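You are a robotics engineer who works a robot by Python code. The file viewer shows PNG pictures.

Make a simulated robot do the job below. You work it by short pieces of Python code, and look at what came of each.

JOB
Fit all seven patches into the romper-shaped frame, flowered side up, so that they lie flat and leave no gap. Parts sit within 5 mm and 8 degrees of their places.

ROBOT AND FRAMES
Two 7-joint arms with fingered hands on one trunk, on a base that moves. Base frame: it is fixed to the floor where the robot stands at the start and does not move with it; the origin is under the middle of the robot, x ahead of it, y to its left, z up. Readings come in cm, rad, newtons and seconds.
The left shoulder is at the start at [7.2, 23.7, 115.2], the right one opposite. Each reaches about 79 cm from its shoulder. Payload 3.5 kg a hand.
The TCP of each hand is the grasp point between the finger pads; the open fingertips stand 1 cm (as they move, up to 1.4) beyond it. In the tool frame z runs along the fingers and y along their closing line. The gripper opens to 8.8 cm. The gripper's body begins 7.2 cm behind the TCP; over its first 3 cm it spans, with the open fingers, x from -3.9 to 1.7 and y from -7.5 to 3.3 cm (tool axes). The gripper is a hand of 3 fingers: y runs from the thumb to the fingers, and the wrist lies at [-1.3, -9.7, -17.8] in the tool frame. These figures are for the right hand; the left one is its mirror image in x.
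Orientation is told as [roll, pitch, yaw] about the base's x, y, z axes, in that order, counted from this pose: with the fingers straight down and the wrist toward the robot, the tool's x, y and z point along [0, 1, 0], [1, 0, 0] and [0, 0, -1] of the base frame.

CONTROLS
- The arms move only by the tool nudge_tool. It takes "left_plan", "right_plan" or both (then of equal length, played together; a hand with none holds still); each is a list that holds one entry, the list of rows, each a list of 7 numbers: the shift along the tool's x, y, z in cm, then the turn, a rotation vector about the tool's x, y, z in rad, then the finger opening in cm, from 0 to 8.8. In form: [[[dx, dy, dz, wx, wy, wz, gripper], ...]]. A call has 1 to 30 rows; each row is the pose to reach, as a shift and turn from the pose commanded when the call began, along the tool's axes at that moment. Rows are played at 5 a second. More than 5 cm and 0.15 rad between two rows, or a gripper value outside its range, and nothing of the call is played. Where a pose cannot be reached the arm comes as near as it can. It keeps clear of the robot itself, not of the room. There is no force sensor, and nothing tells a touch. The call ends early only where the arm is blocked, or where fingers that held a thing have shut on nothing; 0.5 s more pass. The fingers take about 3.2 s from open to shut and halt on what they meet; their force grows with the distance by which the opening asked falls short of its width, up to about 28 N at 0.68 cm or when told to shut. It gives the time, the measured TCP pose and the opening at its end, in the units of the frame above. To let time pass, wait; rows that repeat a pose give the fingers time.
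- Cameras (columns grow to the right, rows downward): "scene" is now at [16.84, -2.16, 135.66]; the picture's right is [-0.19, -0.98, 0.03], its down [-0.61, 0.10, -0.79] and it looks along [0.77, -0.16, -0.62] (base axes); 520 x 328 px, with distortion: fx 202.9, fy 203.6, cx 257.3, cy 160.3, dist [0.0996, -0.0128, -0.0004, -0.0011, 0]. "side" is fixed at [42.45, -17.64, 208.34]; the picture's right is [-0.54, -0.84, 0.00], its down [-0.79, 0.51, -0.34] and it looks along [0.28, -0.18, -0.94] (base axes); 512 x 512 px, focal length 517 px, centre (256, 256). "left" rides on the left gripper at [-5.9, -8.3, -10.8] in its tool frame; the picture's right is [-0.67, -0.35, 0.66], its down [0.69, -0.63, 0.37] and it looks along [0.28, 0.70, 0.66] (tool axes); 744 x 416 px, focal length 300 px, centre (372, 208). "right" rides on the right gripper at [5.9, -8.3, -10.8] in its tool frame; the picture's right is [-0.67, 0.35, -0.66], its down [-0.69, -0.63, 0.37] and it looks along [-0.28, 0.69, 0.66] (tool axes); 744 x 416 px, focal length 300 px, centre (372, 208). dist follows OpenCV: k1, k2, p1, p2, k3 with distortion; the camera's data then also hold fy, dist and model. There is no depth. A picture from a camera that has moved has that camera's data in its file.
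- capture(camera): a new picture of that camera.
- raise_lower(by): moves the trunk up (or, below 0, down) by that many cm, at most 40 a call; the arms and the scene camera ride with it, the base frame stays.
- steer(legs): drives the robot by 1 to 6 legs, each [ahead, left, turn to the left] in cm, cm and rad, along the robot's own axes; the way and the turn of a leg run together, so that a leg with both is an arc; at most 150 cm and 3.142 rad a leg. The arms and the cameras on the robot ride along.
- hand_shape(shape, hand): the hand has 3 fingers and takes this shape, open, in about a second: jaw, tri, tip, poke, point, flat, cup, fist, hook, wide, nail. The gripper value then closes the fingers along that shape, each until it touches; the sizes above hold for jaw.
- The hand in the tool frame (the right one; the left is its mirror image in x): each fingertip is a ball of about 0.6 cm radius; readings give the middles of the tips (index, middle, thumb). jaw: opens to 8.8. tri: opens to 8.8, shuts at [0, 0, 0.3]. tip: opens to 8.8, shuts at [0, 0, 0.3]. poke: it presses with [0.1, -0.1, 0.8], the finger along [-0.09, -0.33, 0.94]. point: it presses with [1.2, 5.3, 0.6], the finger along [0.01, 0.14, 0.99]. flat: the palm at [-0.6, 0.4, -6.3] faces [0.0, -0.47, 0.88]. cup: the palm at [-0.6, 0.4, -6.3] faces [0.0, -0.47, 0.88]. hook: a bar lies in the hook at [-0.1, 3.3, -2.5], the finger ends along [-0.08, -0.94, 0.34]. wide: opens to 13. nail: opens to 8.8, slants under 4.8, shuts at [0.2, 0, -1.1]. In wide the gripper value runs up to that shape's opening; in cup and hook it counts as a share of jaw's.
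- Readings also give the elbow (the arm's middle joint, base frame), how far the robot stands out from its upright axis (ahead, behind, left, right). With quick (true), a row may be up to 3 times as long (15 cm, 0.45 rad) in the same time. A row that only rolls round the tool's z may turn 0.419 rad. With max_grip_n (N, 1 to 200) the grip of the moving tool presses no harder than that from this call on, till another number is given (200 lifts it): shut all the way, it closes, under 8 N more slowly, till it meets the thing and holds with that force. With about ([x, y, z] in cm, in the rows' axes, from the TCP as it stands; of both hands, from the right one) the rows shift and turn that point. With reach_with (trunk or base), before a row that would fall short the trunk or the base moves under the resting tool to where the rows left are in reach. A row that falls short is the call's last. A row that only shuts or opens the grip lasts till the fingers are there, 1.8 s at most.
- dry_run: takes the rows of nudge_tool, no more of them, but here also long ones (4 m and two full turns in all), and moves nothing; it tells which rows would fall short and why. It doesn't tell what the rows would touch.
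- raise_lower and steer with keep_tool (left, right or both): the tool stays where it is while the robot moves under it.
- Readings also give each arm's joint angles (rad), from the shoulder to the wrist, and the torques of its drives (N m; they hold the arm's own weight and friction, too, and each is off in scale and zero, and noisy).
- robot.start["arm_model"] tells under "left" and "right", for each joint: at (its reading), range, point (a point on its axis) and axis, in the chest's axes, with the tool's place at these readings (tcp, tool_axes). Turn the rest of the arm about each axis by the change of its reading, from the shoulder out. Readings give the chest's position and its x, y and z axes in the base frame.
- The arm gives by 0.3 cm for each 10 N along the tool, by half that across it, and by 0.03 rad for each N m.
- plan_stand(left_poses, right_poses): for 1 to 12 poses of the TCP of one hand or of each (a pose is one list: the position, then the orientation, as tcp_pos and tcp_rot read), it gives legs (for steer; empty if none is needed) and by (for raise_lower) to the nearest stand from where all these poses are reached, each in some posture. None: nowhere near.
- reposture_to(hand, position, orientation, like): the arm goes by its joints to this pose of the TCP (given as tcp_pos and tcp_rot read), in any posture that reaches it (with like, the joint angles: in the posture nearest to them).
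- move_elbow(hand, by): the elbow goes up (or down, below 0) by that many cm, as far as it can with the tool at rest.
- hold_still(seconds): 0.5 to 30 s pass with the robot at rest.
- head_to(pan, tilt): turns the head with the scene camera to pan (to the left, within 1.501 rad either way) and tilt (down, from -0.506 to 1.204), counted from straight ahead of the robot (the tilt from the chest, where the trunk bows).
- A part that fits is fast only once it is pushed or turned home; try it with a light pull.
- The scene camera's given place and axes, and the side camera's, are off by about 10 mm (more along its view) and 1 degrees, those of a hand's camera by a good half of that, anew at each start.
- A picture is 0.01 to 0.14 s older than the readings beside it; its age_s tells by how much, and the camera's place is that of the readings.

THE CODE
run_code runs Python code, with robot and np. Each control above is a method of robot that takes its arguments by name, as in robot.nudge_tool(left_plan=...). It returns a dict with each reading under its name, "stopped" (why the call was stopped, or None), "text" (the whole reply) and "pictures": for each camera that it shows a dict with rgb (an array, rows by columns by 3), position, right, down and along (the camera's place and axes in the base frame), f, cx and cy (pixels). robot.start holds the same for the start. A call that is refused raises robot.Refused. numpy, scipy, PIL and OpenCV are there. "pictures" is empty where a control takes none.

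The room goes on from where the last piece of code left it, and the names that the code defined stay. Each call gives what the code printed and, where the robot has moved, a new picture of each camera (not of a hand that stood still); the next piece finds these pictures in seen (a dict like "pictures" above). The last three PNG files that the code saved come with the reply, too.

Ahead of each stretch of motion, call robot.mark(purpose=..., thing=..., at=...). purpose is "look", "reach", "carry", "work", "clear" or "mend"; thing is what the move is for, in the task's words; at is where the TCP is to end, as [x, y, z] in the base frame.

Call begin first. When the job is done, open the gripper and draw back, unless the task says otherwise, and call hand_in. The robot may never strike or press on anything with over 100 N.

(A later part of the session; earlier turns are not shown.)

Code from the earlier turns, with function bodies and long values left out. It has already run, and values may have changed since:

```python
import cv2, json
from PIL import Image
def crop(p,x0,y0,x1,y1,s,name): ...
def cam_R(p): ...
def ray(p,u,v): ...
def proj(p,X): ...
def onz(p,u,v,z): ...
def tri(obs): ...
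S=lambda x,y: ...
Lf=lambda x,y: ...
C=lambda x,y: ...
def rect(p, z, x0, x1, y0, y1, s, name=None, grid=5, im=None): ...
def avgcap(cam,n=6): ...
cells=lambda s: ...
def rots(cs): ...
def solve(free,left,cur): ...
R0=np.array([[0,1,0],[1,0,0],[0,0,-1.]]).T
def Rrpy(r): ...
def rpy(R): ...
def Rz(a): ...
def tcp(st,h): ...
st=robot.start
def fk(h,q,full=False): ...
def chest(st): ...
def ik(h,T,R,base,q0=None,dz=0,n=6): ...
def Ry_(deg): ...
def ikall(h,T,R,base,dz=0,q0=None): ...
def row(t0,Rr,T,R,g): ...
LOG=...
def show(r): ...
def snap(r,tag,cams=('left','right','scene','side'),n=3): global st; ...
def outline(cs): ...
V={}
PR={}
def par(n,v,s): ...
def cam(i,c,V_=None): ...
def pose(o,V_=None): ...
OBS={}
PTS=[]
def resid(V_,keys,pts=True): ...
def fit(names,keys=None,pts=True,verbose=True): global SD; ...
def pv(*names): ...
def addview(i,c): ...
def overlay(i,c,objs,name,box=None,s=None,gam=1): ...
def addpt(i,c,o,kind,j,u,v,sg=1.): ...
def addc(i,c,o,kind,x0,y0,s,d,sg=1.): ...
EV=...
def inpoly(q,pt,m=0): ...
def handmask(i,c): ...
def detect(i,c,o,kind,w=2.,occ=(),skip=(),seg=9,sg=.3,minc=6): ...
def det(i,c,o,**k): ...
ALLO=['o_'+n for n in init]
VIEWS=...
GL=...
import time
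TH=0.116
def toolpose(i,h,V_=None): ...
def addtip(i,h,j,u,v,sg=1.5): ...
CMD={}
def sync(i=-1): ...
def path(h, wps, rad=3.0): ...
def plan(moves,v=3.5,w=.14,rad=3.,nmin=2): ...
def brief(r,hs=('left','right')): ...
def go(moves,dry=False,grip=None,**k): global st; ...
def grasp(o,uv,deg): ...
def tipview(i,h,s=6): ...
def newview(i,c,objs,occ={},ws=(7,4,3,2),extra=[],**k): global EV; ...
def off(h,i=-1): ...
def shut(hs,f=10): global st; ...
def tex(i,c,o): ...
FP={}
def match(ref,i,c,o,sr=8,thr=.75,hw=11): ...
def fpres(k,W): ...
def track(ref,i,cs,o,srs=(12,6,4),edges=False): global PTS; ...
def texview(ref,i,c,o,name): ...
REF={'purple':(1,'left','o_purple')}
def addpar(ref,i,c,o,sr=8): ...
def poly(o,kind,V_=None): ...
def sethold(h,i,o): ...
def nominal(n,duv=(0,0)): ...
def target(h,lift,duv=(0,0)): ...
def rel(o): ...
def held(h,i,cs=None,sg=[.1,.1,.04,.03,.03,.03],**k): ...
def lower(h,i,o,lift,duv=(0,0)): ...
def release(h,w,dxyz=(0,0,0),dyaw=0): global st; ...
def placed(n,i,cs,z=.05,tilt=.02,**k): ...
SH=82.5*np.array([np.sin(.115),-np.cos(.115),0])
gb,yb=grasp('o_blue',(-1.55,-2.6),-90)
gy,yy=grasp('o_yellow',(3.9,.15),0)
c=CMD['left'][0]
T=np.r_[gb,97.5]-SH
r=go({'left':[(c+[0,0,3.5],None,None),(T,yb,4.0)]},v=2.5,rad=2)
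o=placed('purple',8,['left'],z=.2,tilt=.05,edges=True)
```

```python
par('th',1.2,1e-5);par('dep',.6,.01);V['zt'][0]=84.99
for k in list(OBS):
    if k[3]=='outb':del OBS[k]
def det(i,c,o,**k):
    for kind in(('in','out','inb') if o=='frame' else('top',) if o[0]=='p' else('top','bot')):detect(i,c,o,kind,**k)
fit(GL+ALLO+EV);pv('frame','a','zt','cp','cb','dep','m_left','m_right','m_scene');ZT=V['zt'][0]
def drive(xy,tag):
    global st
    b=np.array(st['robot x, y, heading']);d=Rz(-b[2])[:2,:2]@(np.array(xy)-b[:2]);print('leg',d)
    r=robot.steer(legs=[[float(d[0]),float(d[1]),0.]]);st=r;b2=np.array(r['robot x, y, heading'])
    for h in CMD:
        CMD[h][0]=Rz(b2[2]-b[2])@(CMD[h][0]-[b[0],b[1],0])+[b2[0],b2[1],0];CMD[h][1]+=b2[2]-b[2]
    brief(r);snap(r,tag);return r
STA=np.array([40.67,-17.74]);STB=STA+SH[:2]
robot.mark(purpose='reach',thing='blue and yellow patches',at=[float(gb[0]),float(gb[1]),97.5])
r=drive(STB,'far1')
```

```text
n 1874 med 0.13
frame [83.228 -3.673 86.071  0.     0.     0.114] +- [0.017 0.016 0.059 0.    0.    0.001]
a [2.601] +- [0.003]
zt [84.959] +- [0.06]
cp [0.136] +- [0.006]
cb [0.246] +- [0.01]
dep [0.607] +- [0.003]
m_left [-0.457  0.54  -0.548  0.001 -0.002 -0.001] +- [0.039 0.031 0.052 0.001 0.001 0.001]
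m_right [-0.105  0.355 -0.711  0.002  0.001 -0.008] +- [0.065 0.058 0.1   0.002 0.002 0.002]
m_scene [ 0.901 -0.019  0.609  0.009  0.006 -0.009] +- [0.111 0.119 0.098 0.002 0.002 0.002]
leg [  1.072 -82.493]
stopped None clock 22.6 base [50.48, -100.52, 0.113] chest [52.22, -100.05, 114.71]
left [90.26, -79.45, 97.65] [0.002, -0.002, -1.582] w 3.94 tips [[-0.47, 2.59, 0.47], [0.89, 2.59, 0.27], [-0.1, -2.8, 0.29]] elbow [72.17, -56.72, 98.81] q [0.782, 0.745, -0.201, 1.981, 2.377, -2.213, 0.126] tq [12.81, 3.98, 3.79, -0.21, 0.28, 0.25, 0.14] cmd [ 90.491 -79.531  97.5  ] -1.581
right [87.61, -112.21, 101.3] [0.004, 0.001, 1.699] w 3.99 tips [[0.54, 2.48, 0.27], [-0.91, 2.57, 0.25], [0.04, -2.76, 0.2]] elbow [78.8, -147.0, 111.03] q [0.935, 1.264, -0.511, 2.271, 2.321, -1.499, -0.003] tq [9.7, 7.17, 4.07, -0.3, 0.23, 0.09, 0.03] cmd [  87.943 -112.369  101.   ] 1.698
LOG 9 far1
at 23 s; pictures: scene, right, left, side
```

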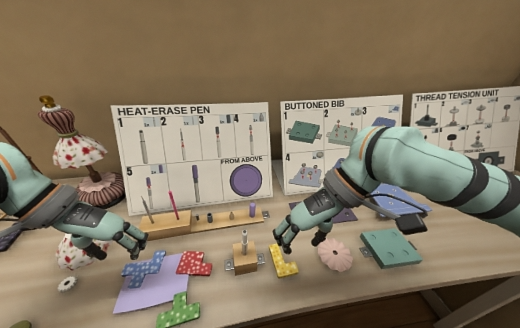

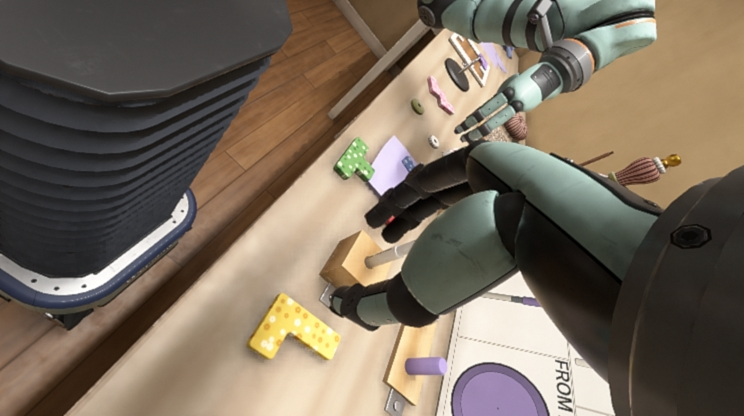

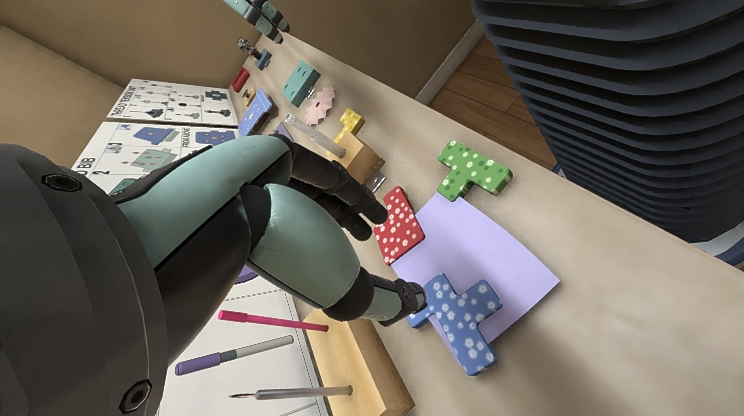

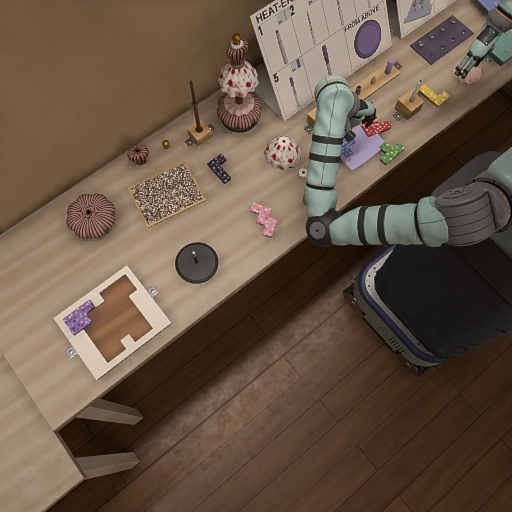

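```python
for n in('blue','red','green'):PR['o_'+n][1][2]=.2;PR['o_'+n][1][3:5]=.03
newview(9,'left',['o_blue','o_red','o_green'],ws=(5,4,3,2),extra=['o_blue','o_red','o_green'])
newview(9,'right',['o_yellow','o_green'],ws=(6,4,3,2),extra=['o_yellow'])
newview(9,'scene',['o_yellow','o_green','o_red','o_blue'],ws=(2,1.5))
FO=['o_yellow','o_green','o_red','o_blue'];E9=['e_9_left','e_9_right','e_9_scene']
def refit(objs,evs,extra=[]):
    fit(objs+evs+extra,[k for k in OBS if k[2] in objs or 'e_%d_%s'%k[:2] in evs],pts=False)
refit(FO,E9)
for c in('left','right','scene'):
    for o in VIEWS[9,c]:det(9,c,o,w=1.5)
refit(FO,E9);pv(*FO,*E9)
overlay(9,'left',['o_blue','o_red','o_green'],'a.png',box=(340,120,580,400));overlay(9,'right',['o_yellow'],'b.png',box=(230,210,420,380));overlay(9,'scene',FO,'c.png');
```

```text
n 75 med 0.8
['e_9_left'] [ 0.001  0.002  0.073 -0.002 -0.003  0.   ]
n 38 med 0.37
['e_9_right'] [ 0.118  0.405 -0.289  0.004 -0.001  0.004]
n 34 med 0.58
['e_9_scene'] [ 0.105  0.058 -0.675  0.003 -0.004 -0.003]
n 210 med 0.54
n 209 med 0.53
o_yellow [  92.212 -111.165    0.       0.       0.       1.73 ] +- [0.035 0.042 0.    0.    0.    0.004]
o_green [ 84.37  -89.324  -0.126  -0.007  -0.001   1.733] +- [0.024 0.032 0.038 0.005 0.008 0.004]
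o_red [ 93.201 -90.82   -0.225   0.064  -0.011  -1.689] +- [0.038 0.064 0.07  0.007 0.01  0.008]
o_blue [ 93.207 -79.805  -0.077  -0.023   0.032  -0.039] +- [0.039 0.034 0.052 0.008 0.009 0.004]
e_9_left [-0.03  -0.042  0.003  0.     0.001 -0.001] +- [0.045 0.042 0.047 0.001 0.002 0.001]
e_9_right [-0.037  0.01  -0.072 -0.001  0.001  0.002] +- [0.049 0.05  0.055 0.001 0.002 0.001]
e_9_scene [-0.1   -0.102  0.05  -0.001  0.001 -0.001] +- [0.072 0.075 0.079 0.001 0.001 0.001]
at 23 s; pictures: a.png, b.png, c.png
```

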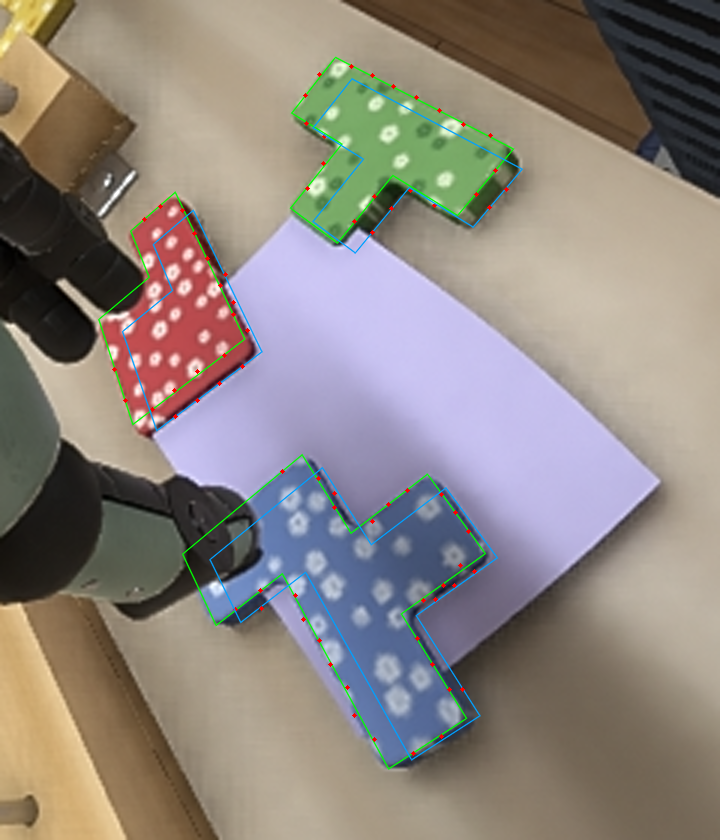

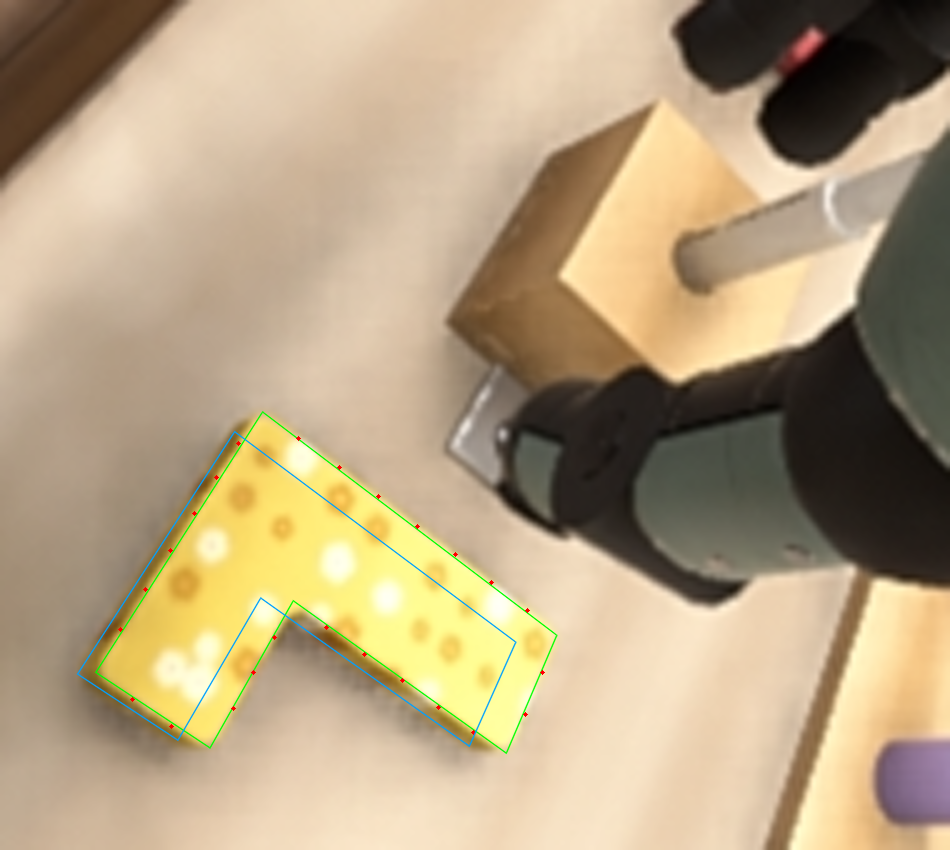

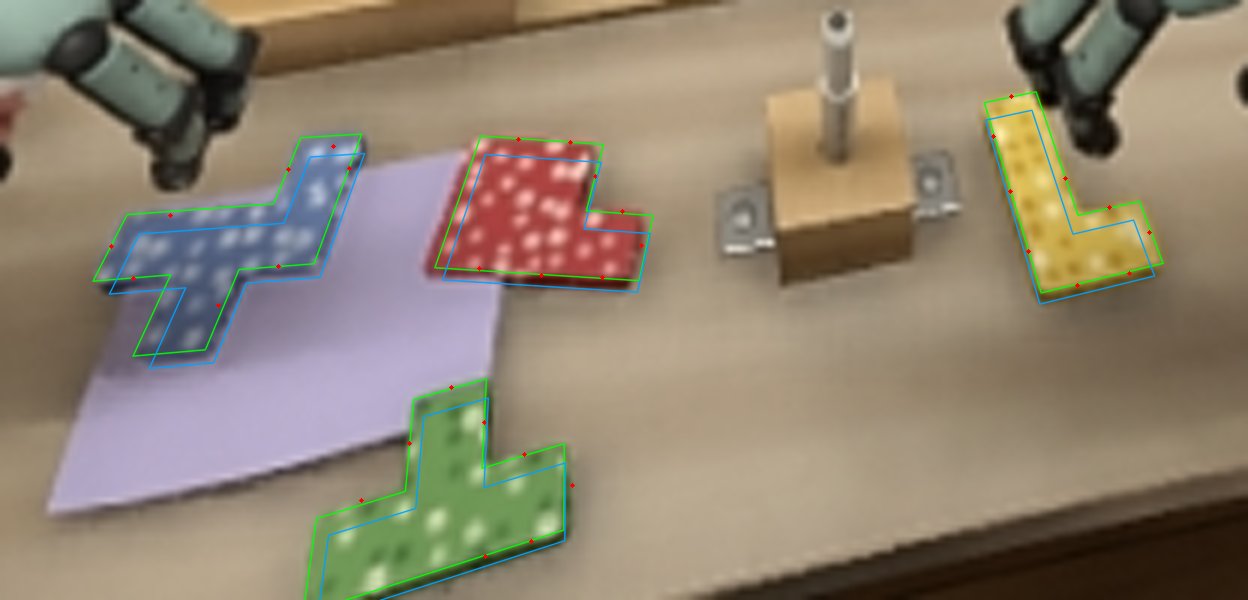

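```python
def crop2(i,c,x0,y0,x1,y1,s,name,gam=.8):
    im=cv2.resize(LOG[i]['pics'][c]['rgb'][y0:y1,x0:x1],None,fx=s,fy=s,interpolation=cv2.INTER_CUBIC);im=(255*(im/255.)**gam).astype(np.uint8)
    if name:Image.fromarray(im).save(name)
    return im
crop2(9,'left',360,130,570,385,5,'a.png');crop2(9,'right',325,120,430,210,10,'b.png');crop2(1,'right',335,225,420,310,10,'c.png',1.3);
```

```text
at 23 s; pictures: a.png, b.png, c.png
```

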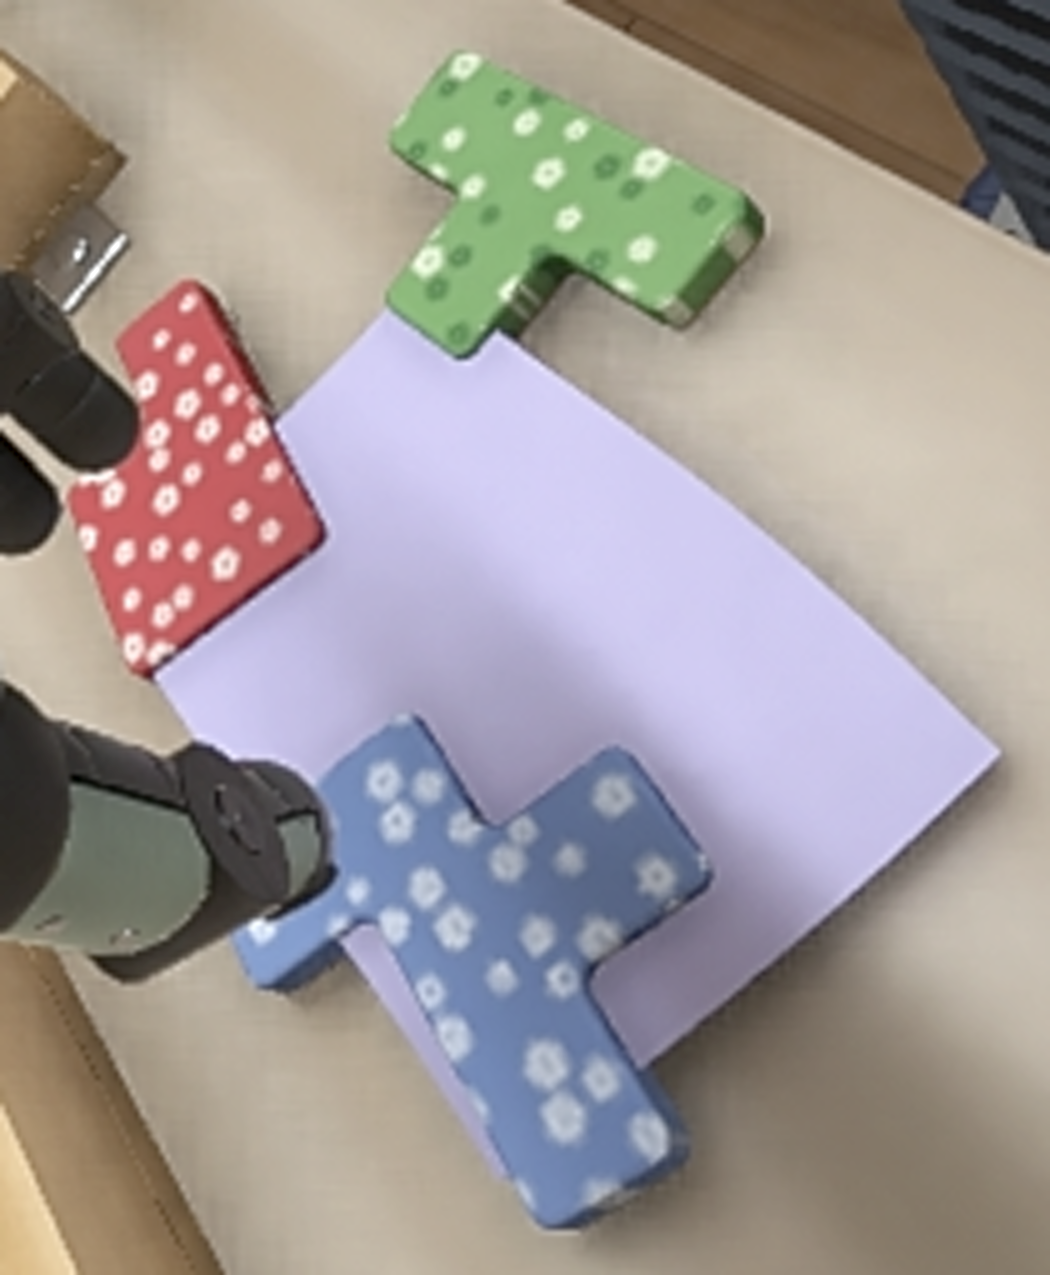

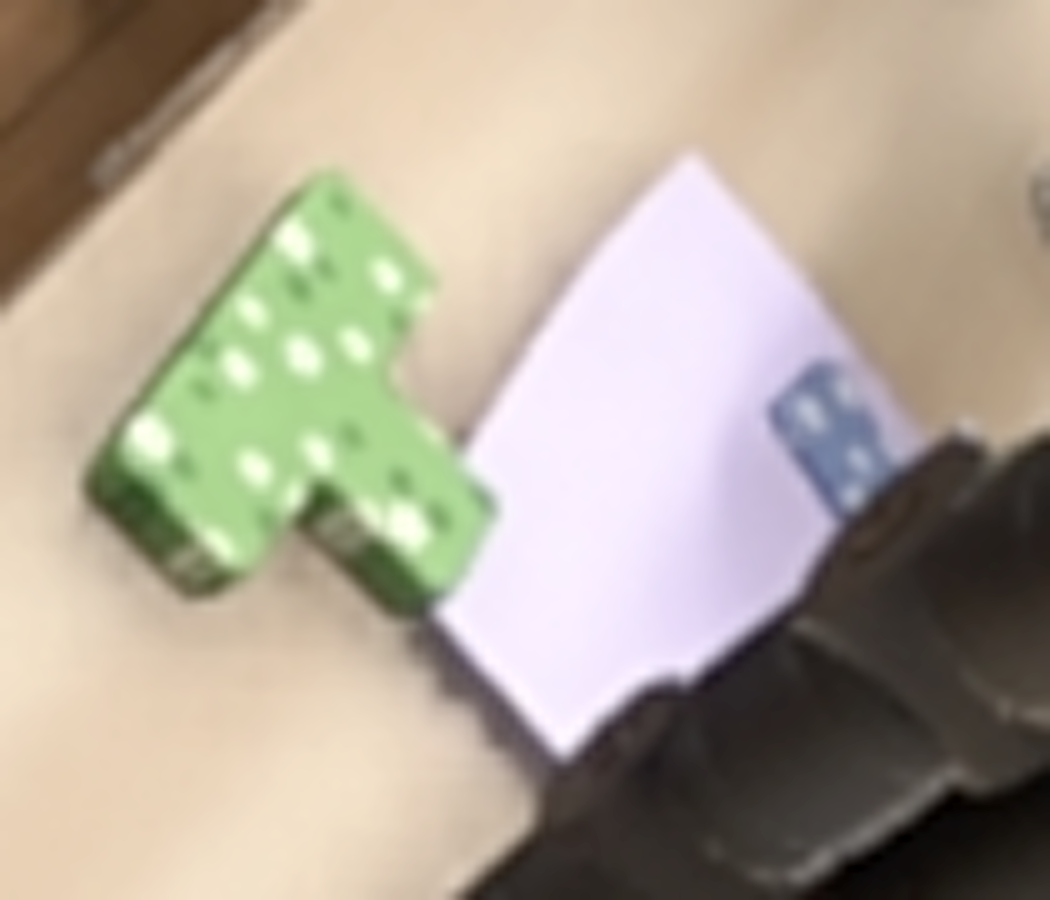

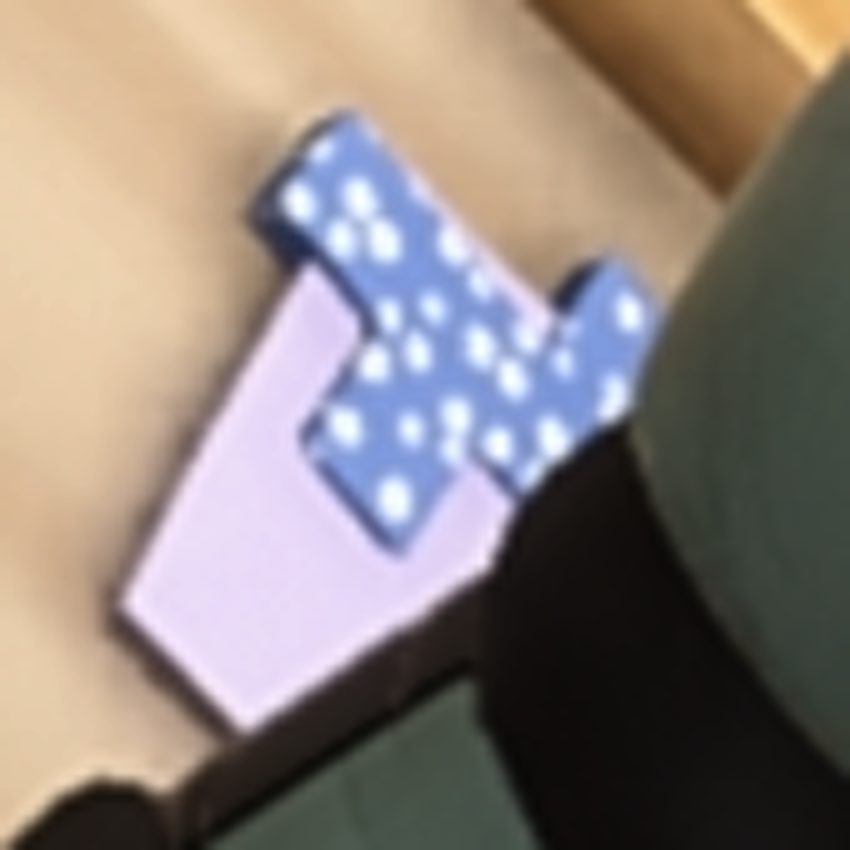

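```python
cl,cr,c1,cs_,csd=cam(9,'left'),cam(9,'right'),cam(1,'right'),cam(9,'scene'),cam(0,'side')
L9=lambda x,y:(cl,360+x/5,130+y/5);R9=lambda x,y:(cr,325+x/10,120+y/10);R1=lambda x,y:(c1,335+x/10,225+y/10)
print('ZT',ZT)
print('free corner',tri([L9(1002,751),R9(692,148),R1(118,603)]))
print('at blue arm',tri([L9(640,1068),R1(312,260)]))
print('at blue top',tri([L9(342,933),R1(548,315)]))
print('at green right',tri([L9(388,310),R9(432,610)]))
print('green flower',tri([L9(428,261),R9(405,523)]),tri([L9(651,162),R9(294,238)]),tri([L9(465,66),R9(148,438)]))
print('blue flower',tri([L9(614,795),R1(393,499)]),tri([L9(656,874),R1(344,426)]),tri([L9(648,1133),R1(298,202)]),tri([L9(262,929),R1(627,308)]))
rect(cl,ZT+.9,80,100,-96,-72,45,'a.png',grid=2);rect(cs_,ZT+.9,80,100,-96,-72,45,'b.png',grid=2)
crop2(8,'left',235,35,305,105,14,'c.png',1);
```

```text
ZT 84.95857476690196
free corner (array([ 85.411, -77.044,  85.698]), [np.float64(0.09075537897452181), np.float64(0.07606409016434255), np.float64(0.059722427944489696)])
at blue arm (array([ 92.132, -76.605,  85.679]), [np.float64(0.009465718318868903), np.float64(0.009465718318897613)])
at blue top (array([ 95.217, -80.779,  85.633]), [np.float64(0.1278186049369031), np.float64(0.12781860493690866)])
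at green right (array([ 87.678, -89.953,  85.682]), [np.float64(0.10633520947028256), np.float64(0.10633520947029916)])
green flower (array([ 86.464, -89.776,  86.118]), [np.float64(0.08169143905347141), np.float64(0.08169143905346446)]) (array([ 82.508, -87.83 ,  86.137]), [np.float64(0.07824597866645573), np.float64(0.07824597866648332)]) (array([ 83.339, -92.78 ,  86.087]), [np.float64(0.06974958271632749), np.float64(0.06974958271635509)])
blue flower (array([ 89.97 , -79.711,  85.981]), [np.float64(0.021814941624724807), np.float64(0.021814941624715818)]) (array([ 90.181, -78.408,  86.   ]), [np.float64(0.04386179945104732), np.float64(0.043861799451070514)]) (array([ 92.502, -75.817,  85.89 ]), [np.float64(0.03333170929270484), np.float64(0.033331709292695945)]) (array([ 96.354, -81.699,  85.974]), [np.float64(0.017467621549583767), np.float64(0.017467621549584072)])
at 23 s; pictures: a.png, b.png, c.png
```

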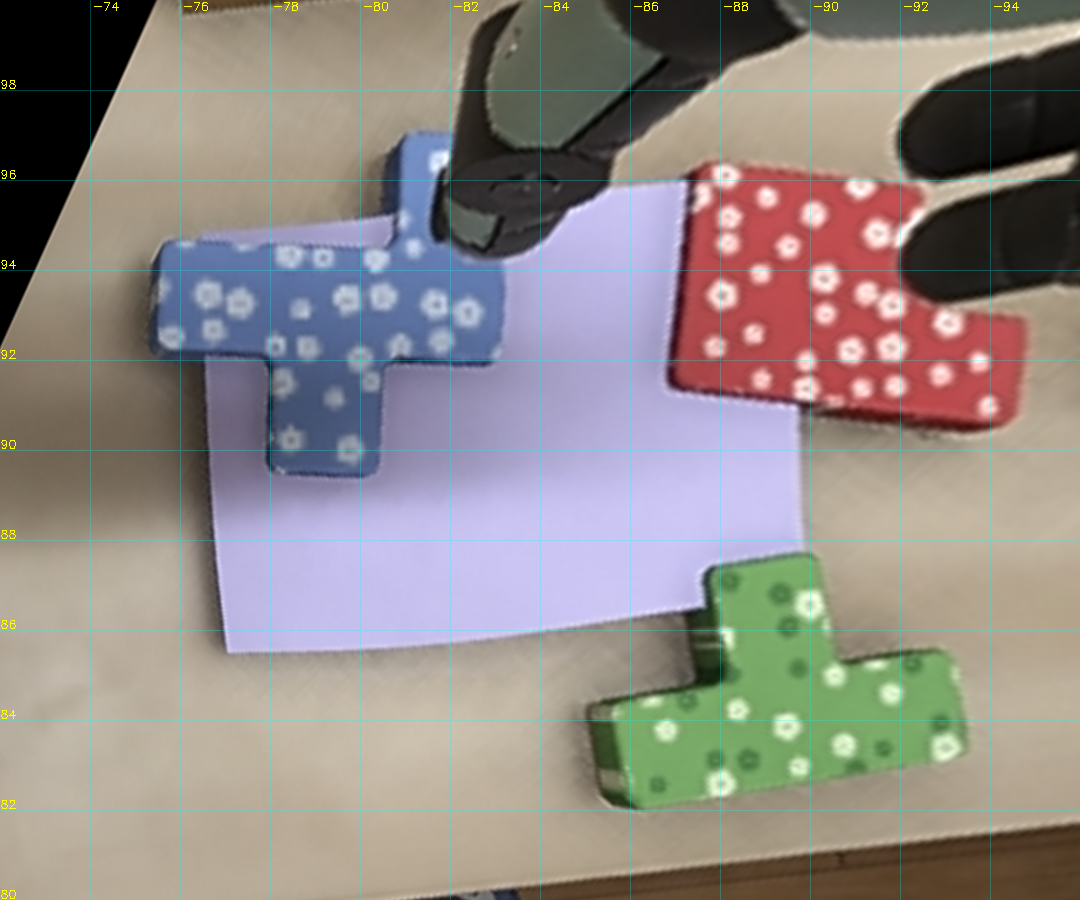

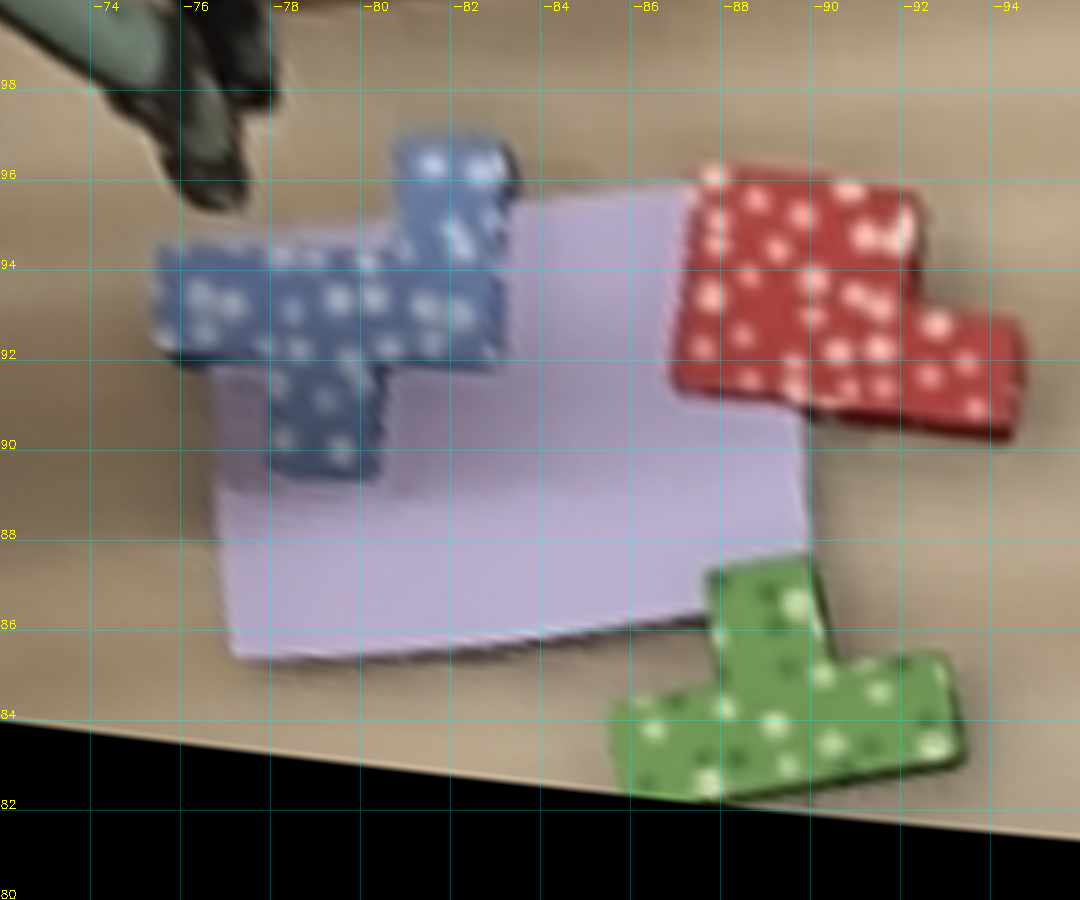

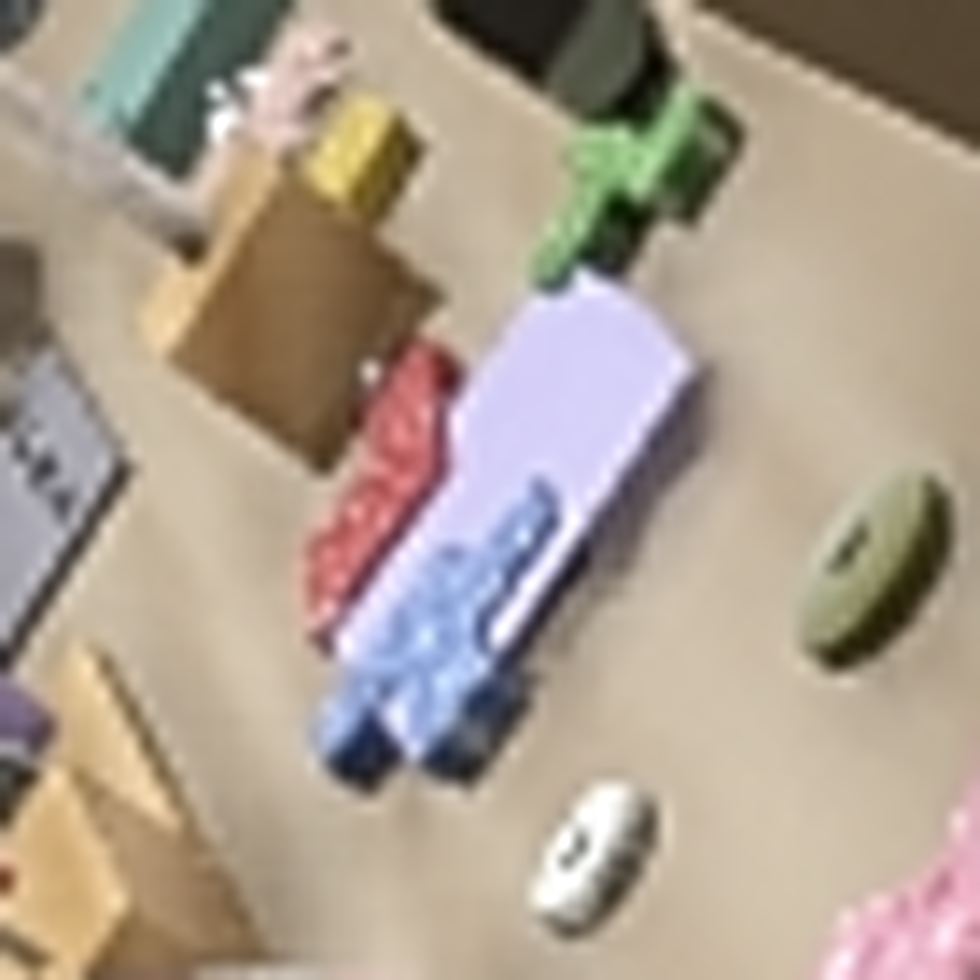

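```python
for n in('blue','red','green'):
    PR['o_'+n][1][2:5]=1e-5;V['o_'+n][2:5]=0
def det(i,c,o,**k):
    for kind in(('in','out','inb') if o=='frame' else('top',) if (o[0]=='p' or o.split('_')[1] in('blue','red','green')) else('top','bot')):detect(i,c,o,kind,**k)
for k in list(OBS):
    if k[2] in('o_blue','o_red','o_green') and k[3]=='bot':del OBS[k]
V['o_red'][1]+=.3
for w in(3,2,1.5):
    for c in('left','right','scene'):
        for o in VIEWS[9,c]:det(9,c,o,w=w if c!='scene' else 1.5)
    refit(FO,E9)
pv(*FO,*E9)
REF['blue']=(9,'left','o_blue');REF['yellow']=(9,'right','o_yellow')
GR={'blue':((-1.5,-2.6),-90),'yellow':((3.95,.15),0)}
gb,yb=grasp('o_blue',*GR['blue']);gy,yy=grasp('o_yellow',*GR['yellow']);print(gb,yb,gy,yy)
dl,_=off('left');dr,_=off('right');print(dl,dr)
mv={'left':[(np.r_[gb,88.6]+dl,yb,None)],'right':[(np.r_[gy,94]+dr,yy,None),(np.r_[gy,88.6]+dr,yy,None)]}
robot.mark(purpose='reach',thing='blue and yellow patches',at=[float(gb[0]),float(gb[1]),86.1])
r=go(mv,v=3);snap(r,'pre blue yellow')
```

```text
n 193 med 0.59
n 193 med 0.56
n 194 med 0.55
o_yellow [  92.199 -111.08     0.       0.       0.       1.73 ] +- [0.034 0.035 0.    0.    0.    0.004]
o_green [ 84.32  -89.265   0.      0.      0.      1.732] +- [0.018 0.026 0.    0.    0.    0.004]
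o_red [ 93.117 -90.338   0.      0.      0.     -1.699] +- [0.024 0.026 0.    0.    0.    0.007]
o_blue [ 93.133 -79.816   0.      0.      0.     -0.038] +- [0.023 0.023 0.    0.    0.    0.003]
e_9_left [-0.072 -0.076 -0.014 -0.001  0.    -0.002] +- [0.042 0.038 0.044 0.001 0.001 0.001]
e_9_right [-0.054  0.016 -0.021  0.001  0.002  0.003] +- [0.049 0.051 0.053 0.001 0.001 0.001]
e_9_scene [-0.09  -0.066  0.025 -0.     0.001 -0.001] +- [0.071 0.074 0.076 0.001 0.001 0.001]
[ 90.355 -79.189] -1.6090399706799472 [  92.582 -110.311] 1.7296485004000812
[ 0.313  0.074 -0.147] [ 0.476 -0.183 -0.245]
stopped None clock 25.2 base [50.48, -100.5, 0.113] chest [52.33, -100.26, 114.7]
left [90.3, -79.25, 88.62] [0.005, 0.0, -1.606] w 3.94 tips [[-0.47, 2.59, 0.47], [0.89, 2.59, 0.27], [-0.1, -2.8, 0.29]] elbow [68.18, -59.83, 92.87] q [0.586, 0.586, -0.176, 1.915, 2.166, -2.238, -0.101] tq [11.28, 3.27, 3.44, 1.2, 0.29, 0.17, 0.12] cmd [ 90.668 -79.114  88.453] -1.609
right [92.6, -110.37, 88.59] [0.003, 0.002, 1.733] w 3.99 tips [[0.54, 2.48, 0.27], [-0.91, 2.57, 0.25], [0.04, -2.76, 0.2]] elbow [79.62, -143.15, 102.74] q [0.782, 1.004, -0.661, 2.007, 2.021, -1.464, -0.272] tq [11.0, 6.44, 4.51, 2.14, 0.27, 0.14, 0.03] cmd [  93.058 -110.494   88.355] 1.73
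{"left joints allow a turn about the tool's z of": [3.84, -2.443], "right joints allow a turn about the tool's z of": [1.92, -4.014]}
LOG 10 pre blue yellow
at 25 s; pictures: scene, right, left, side
```

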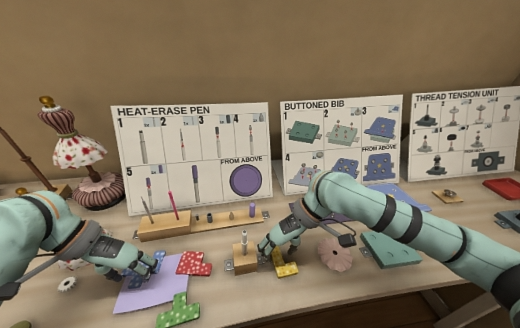

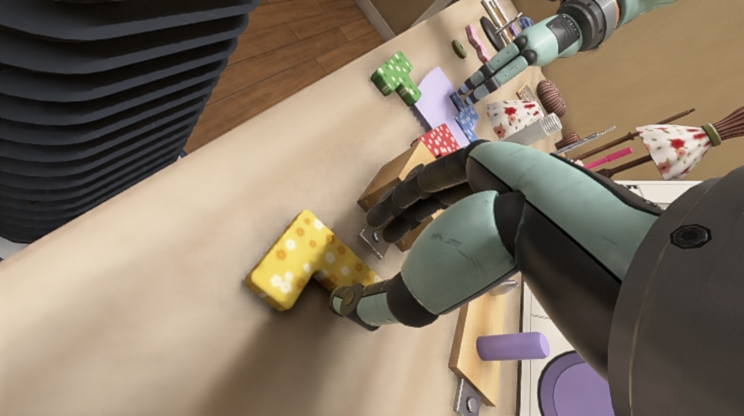

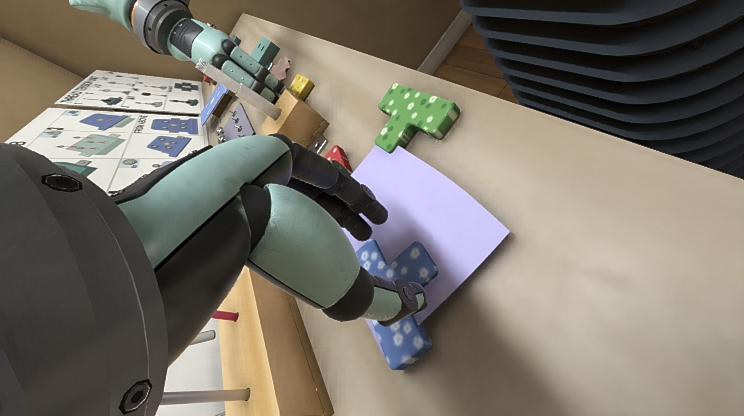

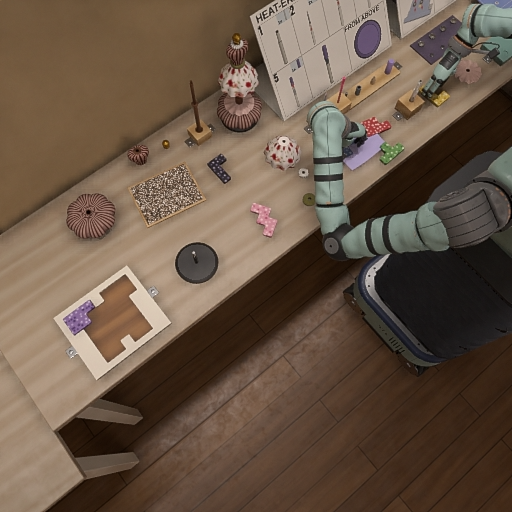

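```python
newview(10,'left',['o_blue','o_green'],ws=(3,2));newview(10,'right',['o_yellow','o_green'],ws=(4,3,2))
REF['green']=(9,'left','o_green')
addpar(REF['blue'],10,'left','o_blue');addpar(REF['yellow'],10,'right','o_yellow');addpar(REF['green'],10,'left','o_green');addpar(REF['green'],9,'right','o_green');addpar(REF['green'],10,'right','o_green');addpar(REF['blue'],1,'right','o_blue');addpar(REF['green'],1,'right','o_green')
for n in('blue','red','green','yellow'):PR['o_'+n][1][2]=.1
t0=time.time();fit(GL+ALLO+EV);pv('zt','cp','cb','m_left','m_right','b_left','b_right',*FO,'e_9_left','e_9_right','e_10_left','e_10_right');print(time.time()-t0)
overlay(10,'left',['o_blue'],'a.png',gam=.7);overlay(10,'right',['o_yellow'],'b.png',gam=.8);overlay(9,'left',['o_blue'],'c.png',gam=.7);
```

```text
n 32 med 1.25
['e_10_left'] [ 0.248 -0.013  0.016 -0.001  0.007 -0.007]
n 51 med 0.84
['e_10_right'] [ 0.094  0.04  -0.203  0.002  0.014  0.002]
added 14
added 24
added 29
added 25
added 13
added 23
added 26
n 2396 med 0.16
zt [84.951] +- [0.055]
cp [0.119] +- [0.003]
cb [0.253] +- [0.007]
m_left [-0.461  0.546 -0.564  0.001 -0.002 -0.001] +- [0.037 0.029 0.046 0.001 0.001 0.001]
m_right [-0.107  0.393 -0.643  0.003  0.001 -0.009] +- [0.055 0.049 0.071 0.001 0.002 0.001]
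b_left [ 0.182 -0.15 ] +- [0.022 0.04 ]
b_right [0.231 0.241] +- [0.05  0.035]
o_yellow [  92.312 -111.073    0.076    0.       0.       1.738] +- [0.053 0.06  0.048 0.    0.    0.002]
o_green [ 84.424 -89.195   0.044   0.      0.      1.736] +- [0.045 0.05  0.04  0.    0.    0.003]
o_red [ 93.207 -90.308  -0.045   0.      0.     -1.695] +- [0.05  0.058 0.054 0.    0.    0.007]
o_blue [ 93.158 -79.727   0.048   0.      0.     -0.043] +- [0.043 0.044 0.041 0.    0.    0.003]
e_9_left [-0.084 -0.013  0.004 -0.    -0.001 -0.   ] +- [0.047 0.043 0.042 0.001 0.001 0.001]
e_9_right [-0.001  0.052 -0.026 -0.    -0.     0.002] +- [0.05  0.05  0.052 0.001 0.001 0.001]
e_10_left [ 0.102  0.036  0.046 -0.    -0.    -0.001] +- [0.043 0.041 0.039 0.001 0.001 0.001]
e_10_right [-0.011 -0.026 -0.022  0.     0.    -0.   ] +- [0.047 0.045 0.049 0.001 0.002 0.001]
10.648823976516724
at 25 s; pictures: a.png, b.png, c.png
```

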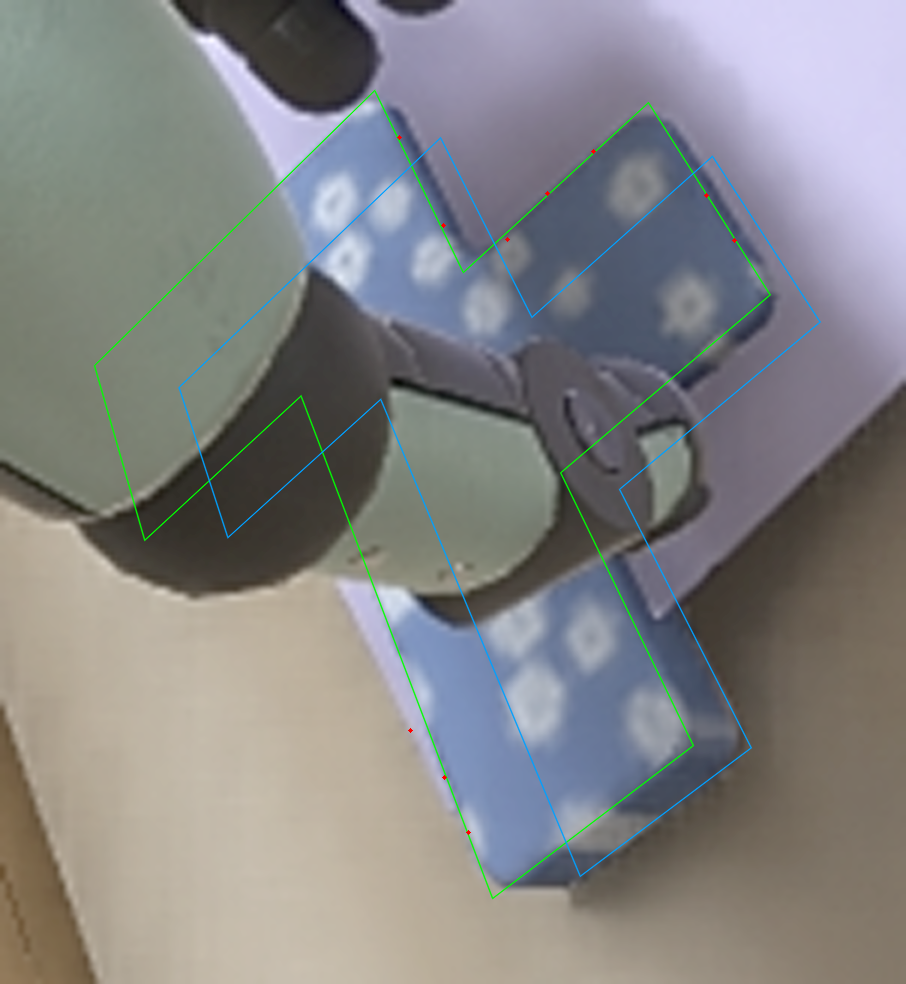

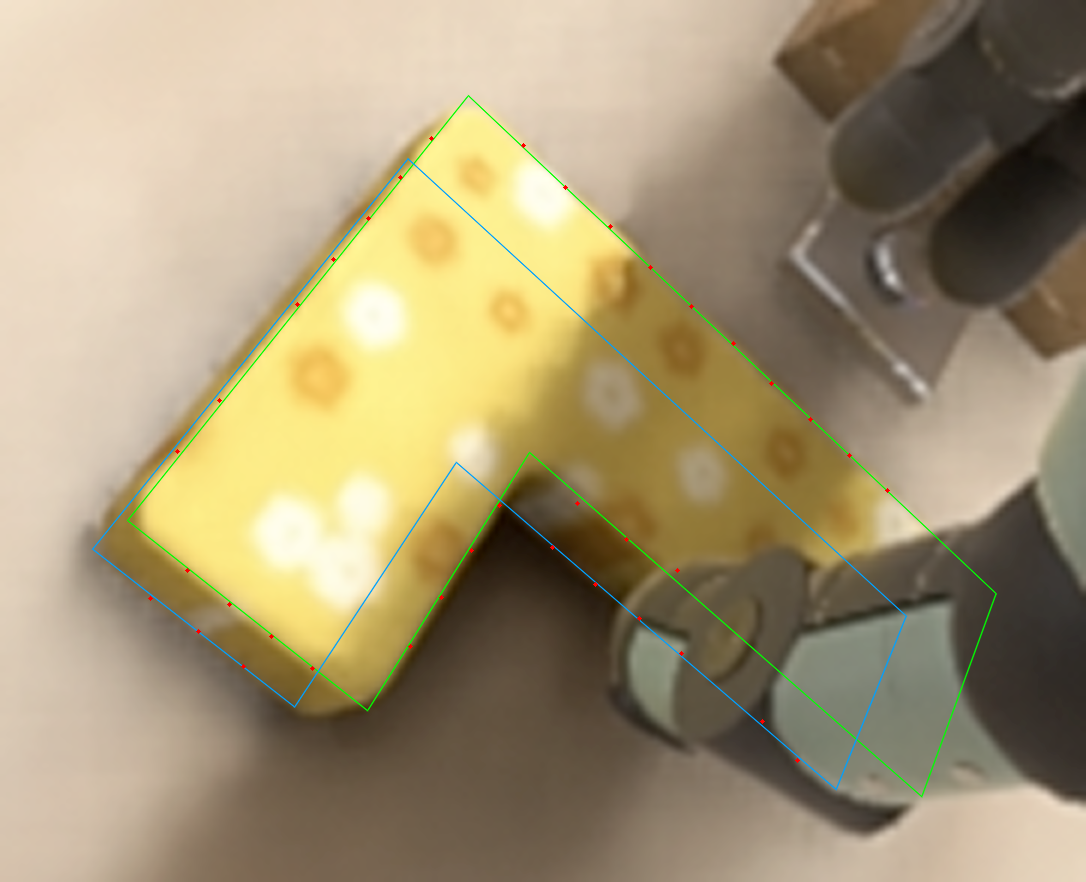

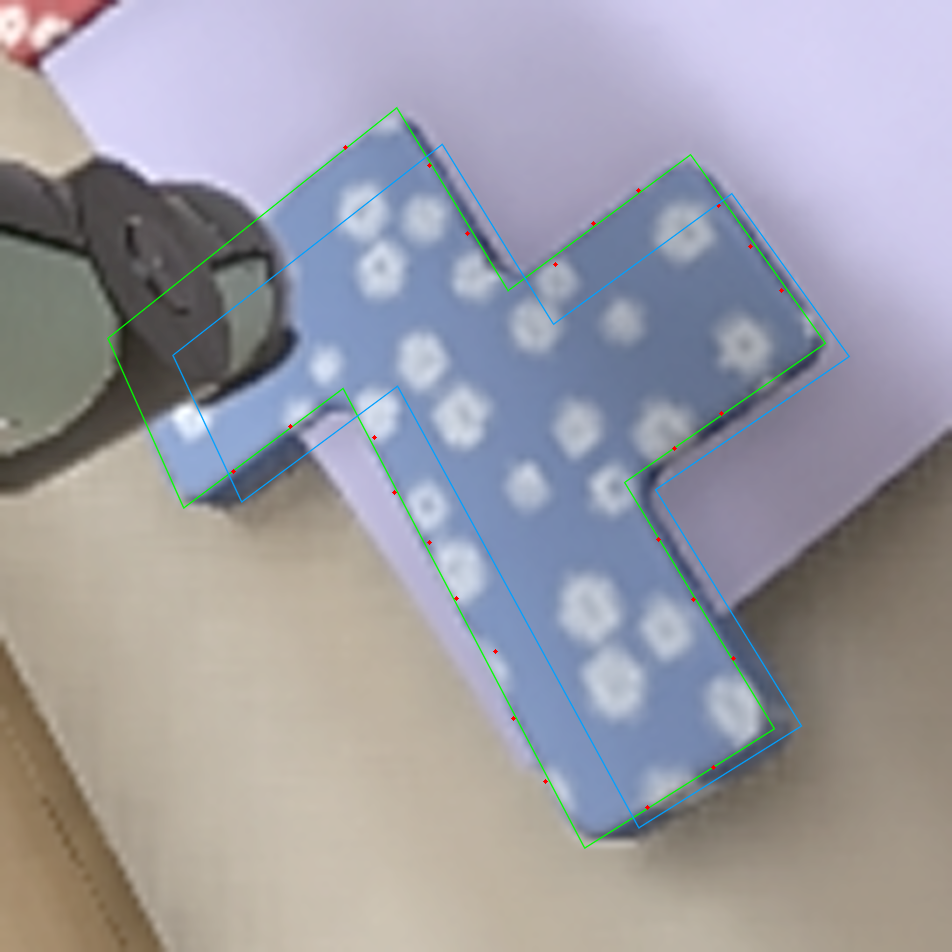

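```python
ZT=V['zt'][0]
gb,yb=grasp('o_blue',(-1.5,-2.65),-90);gy,yy=grasp('o_yellow',(3.98,.15),0)
dl,dyl=off('left');dr,dyr=off('right');print(gb,gy,dl,dr,dyl,dyr)
Tl=np.r_[gb,ZT+1.13]+dl;Tr=np.r_[gy,ZT+1.2]+dr
r=go({'left':[(Tl+[0,0,1.3],yb+dyl,None),(Tl,None,None)],'right':[(Tr+[0,0,1.3],yy+dyr,None),(Tr,None,None)]},v=.7,rad=.5);snap(r,'at blue yellow',('left','right'))
def relocate(i,c,objs,sr=10):
    # camera pose from flower matches to things that have not moved
    global PTS,EV
    e=addview(i,c);EV+=[x for x in e if x not in EV];old=PTS
    try:
        for s in(sr,4):
            PTS=[]
            for o in objs:
                match(REF[o.split('_')[1]],i,c,o,s)
                if len(FP[i,c,o]):PTS.append(lambda W,k=(i,c,o):fpres(k,W))
            fit(e,[],verbose=s==4)
    finally:PTS=old
    print(e,V[e[0]],toolpose(i,c)[0])
relocate(11,'left',['o_blue','o_green']);relocate(11,'right',['o_yellow','o_green'])
overlay(11,'left',['o_blue'],'a.png',gam=.7,box=(300,170,480,380));overlay(11,'right',['o_yellow'],'b.png',gam=.7,box=(230,140,450,350));
```

```text
[ 90.38  -79.136] [  92.685 -110.272] [ 0.329  0.042 -0.166] [ 0.39  -0.032 -0.231] -0.0023547578554969917 -0.0029571228066622712
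stopped None clock 26.6 base [50.48, -100.5, 0.113] chest [52.32, -100.28, 114.68]
left [90.42, -79.23, 86.13] [0.003, -0.002, -1.617] w 3.94 tips [[-0.47, 2.59, 0.47], [0.89, 2.59, 0.27], [-0.1, -2.8, 0.29]] elbow [67.48, -61.51, 91.49] q [0.546, 0.527, -0.162, 1.873, 2.105, -2.257, -0.169] tq [11.05, 2.95, 2.8, 1.7, 0.29, 0.26, 0.08] cmd [ 90.708 -79.095  85.915] -1.616
right [92.58, -110.19, 86.03] [0.003, 0.0, 1.733] w 4.01 tips [[0.54, 2.48, 0.27], [-0.91, 2.57, 0.25], [0.04, -2.76, 0.2]] elbow [79.01, -143.08, 101.39] q [0.742, 0.969, -0.679, 1.981, 1.965, -1.44, -0.314] tq [10.94, 6.05, 4.03, 2.11, 0.21, 0.1, 0.04] cmd [  93.075 -110.304   85.92 ] 1.735
{"left joints allow a turn about the tool's z of": [3.84, -2.269], "right joints allow a turn about the tool's z of": [1.92, -4.014]}
LOG 11 at blue yellow
n 68 med 0.15
['e_11_left'] [ 0.026 -0.112 -0.055 -0.    -0.     0.002] [ 90.483 -79.224  86.063]
n 84 med 0.25
['e_11_right'] [ 0.056  0.034  0.078 -0.    -0.001 -0.   ] [  92.588 -110.234   86.18 ]
at 27 s; pictures: scene, right, left, side, a.png, b.png
```

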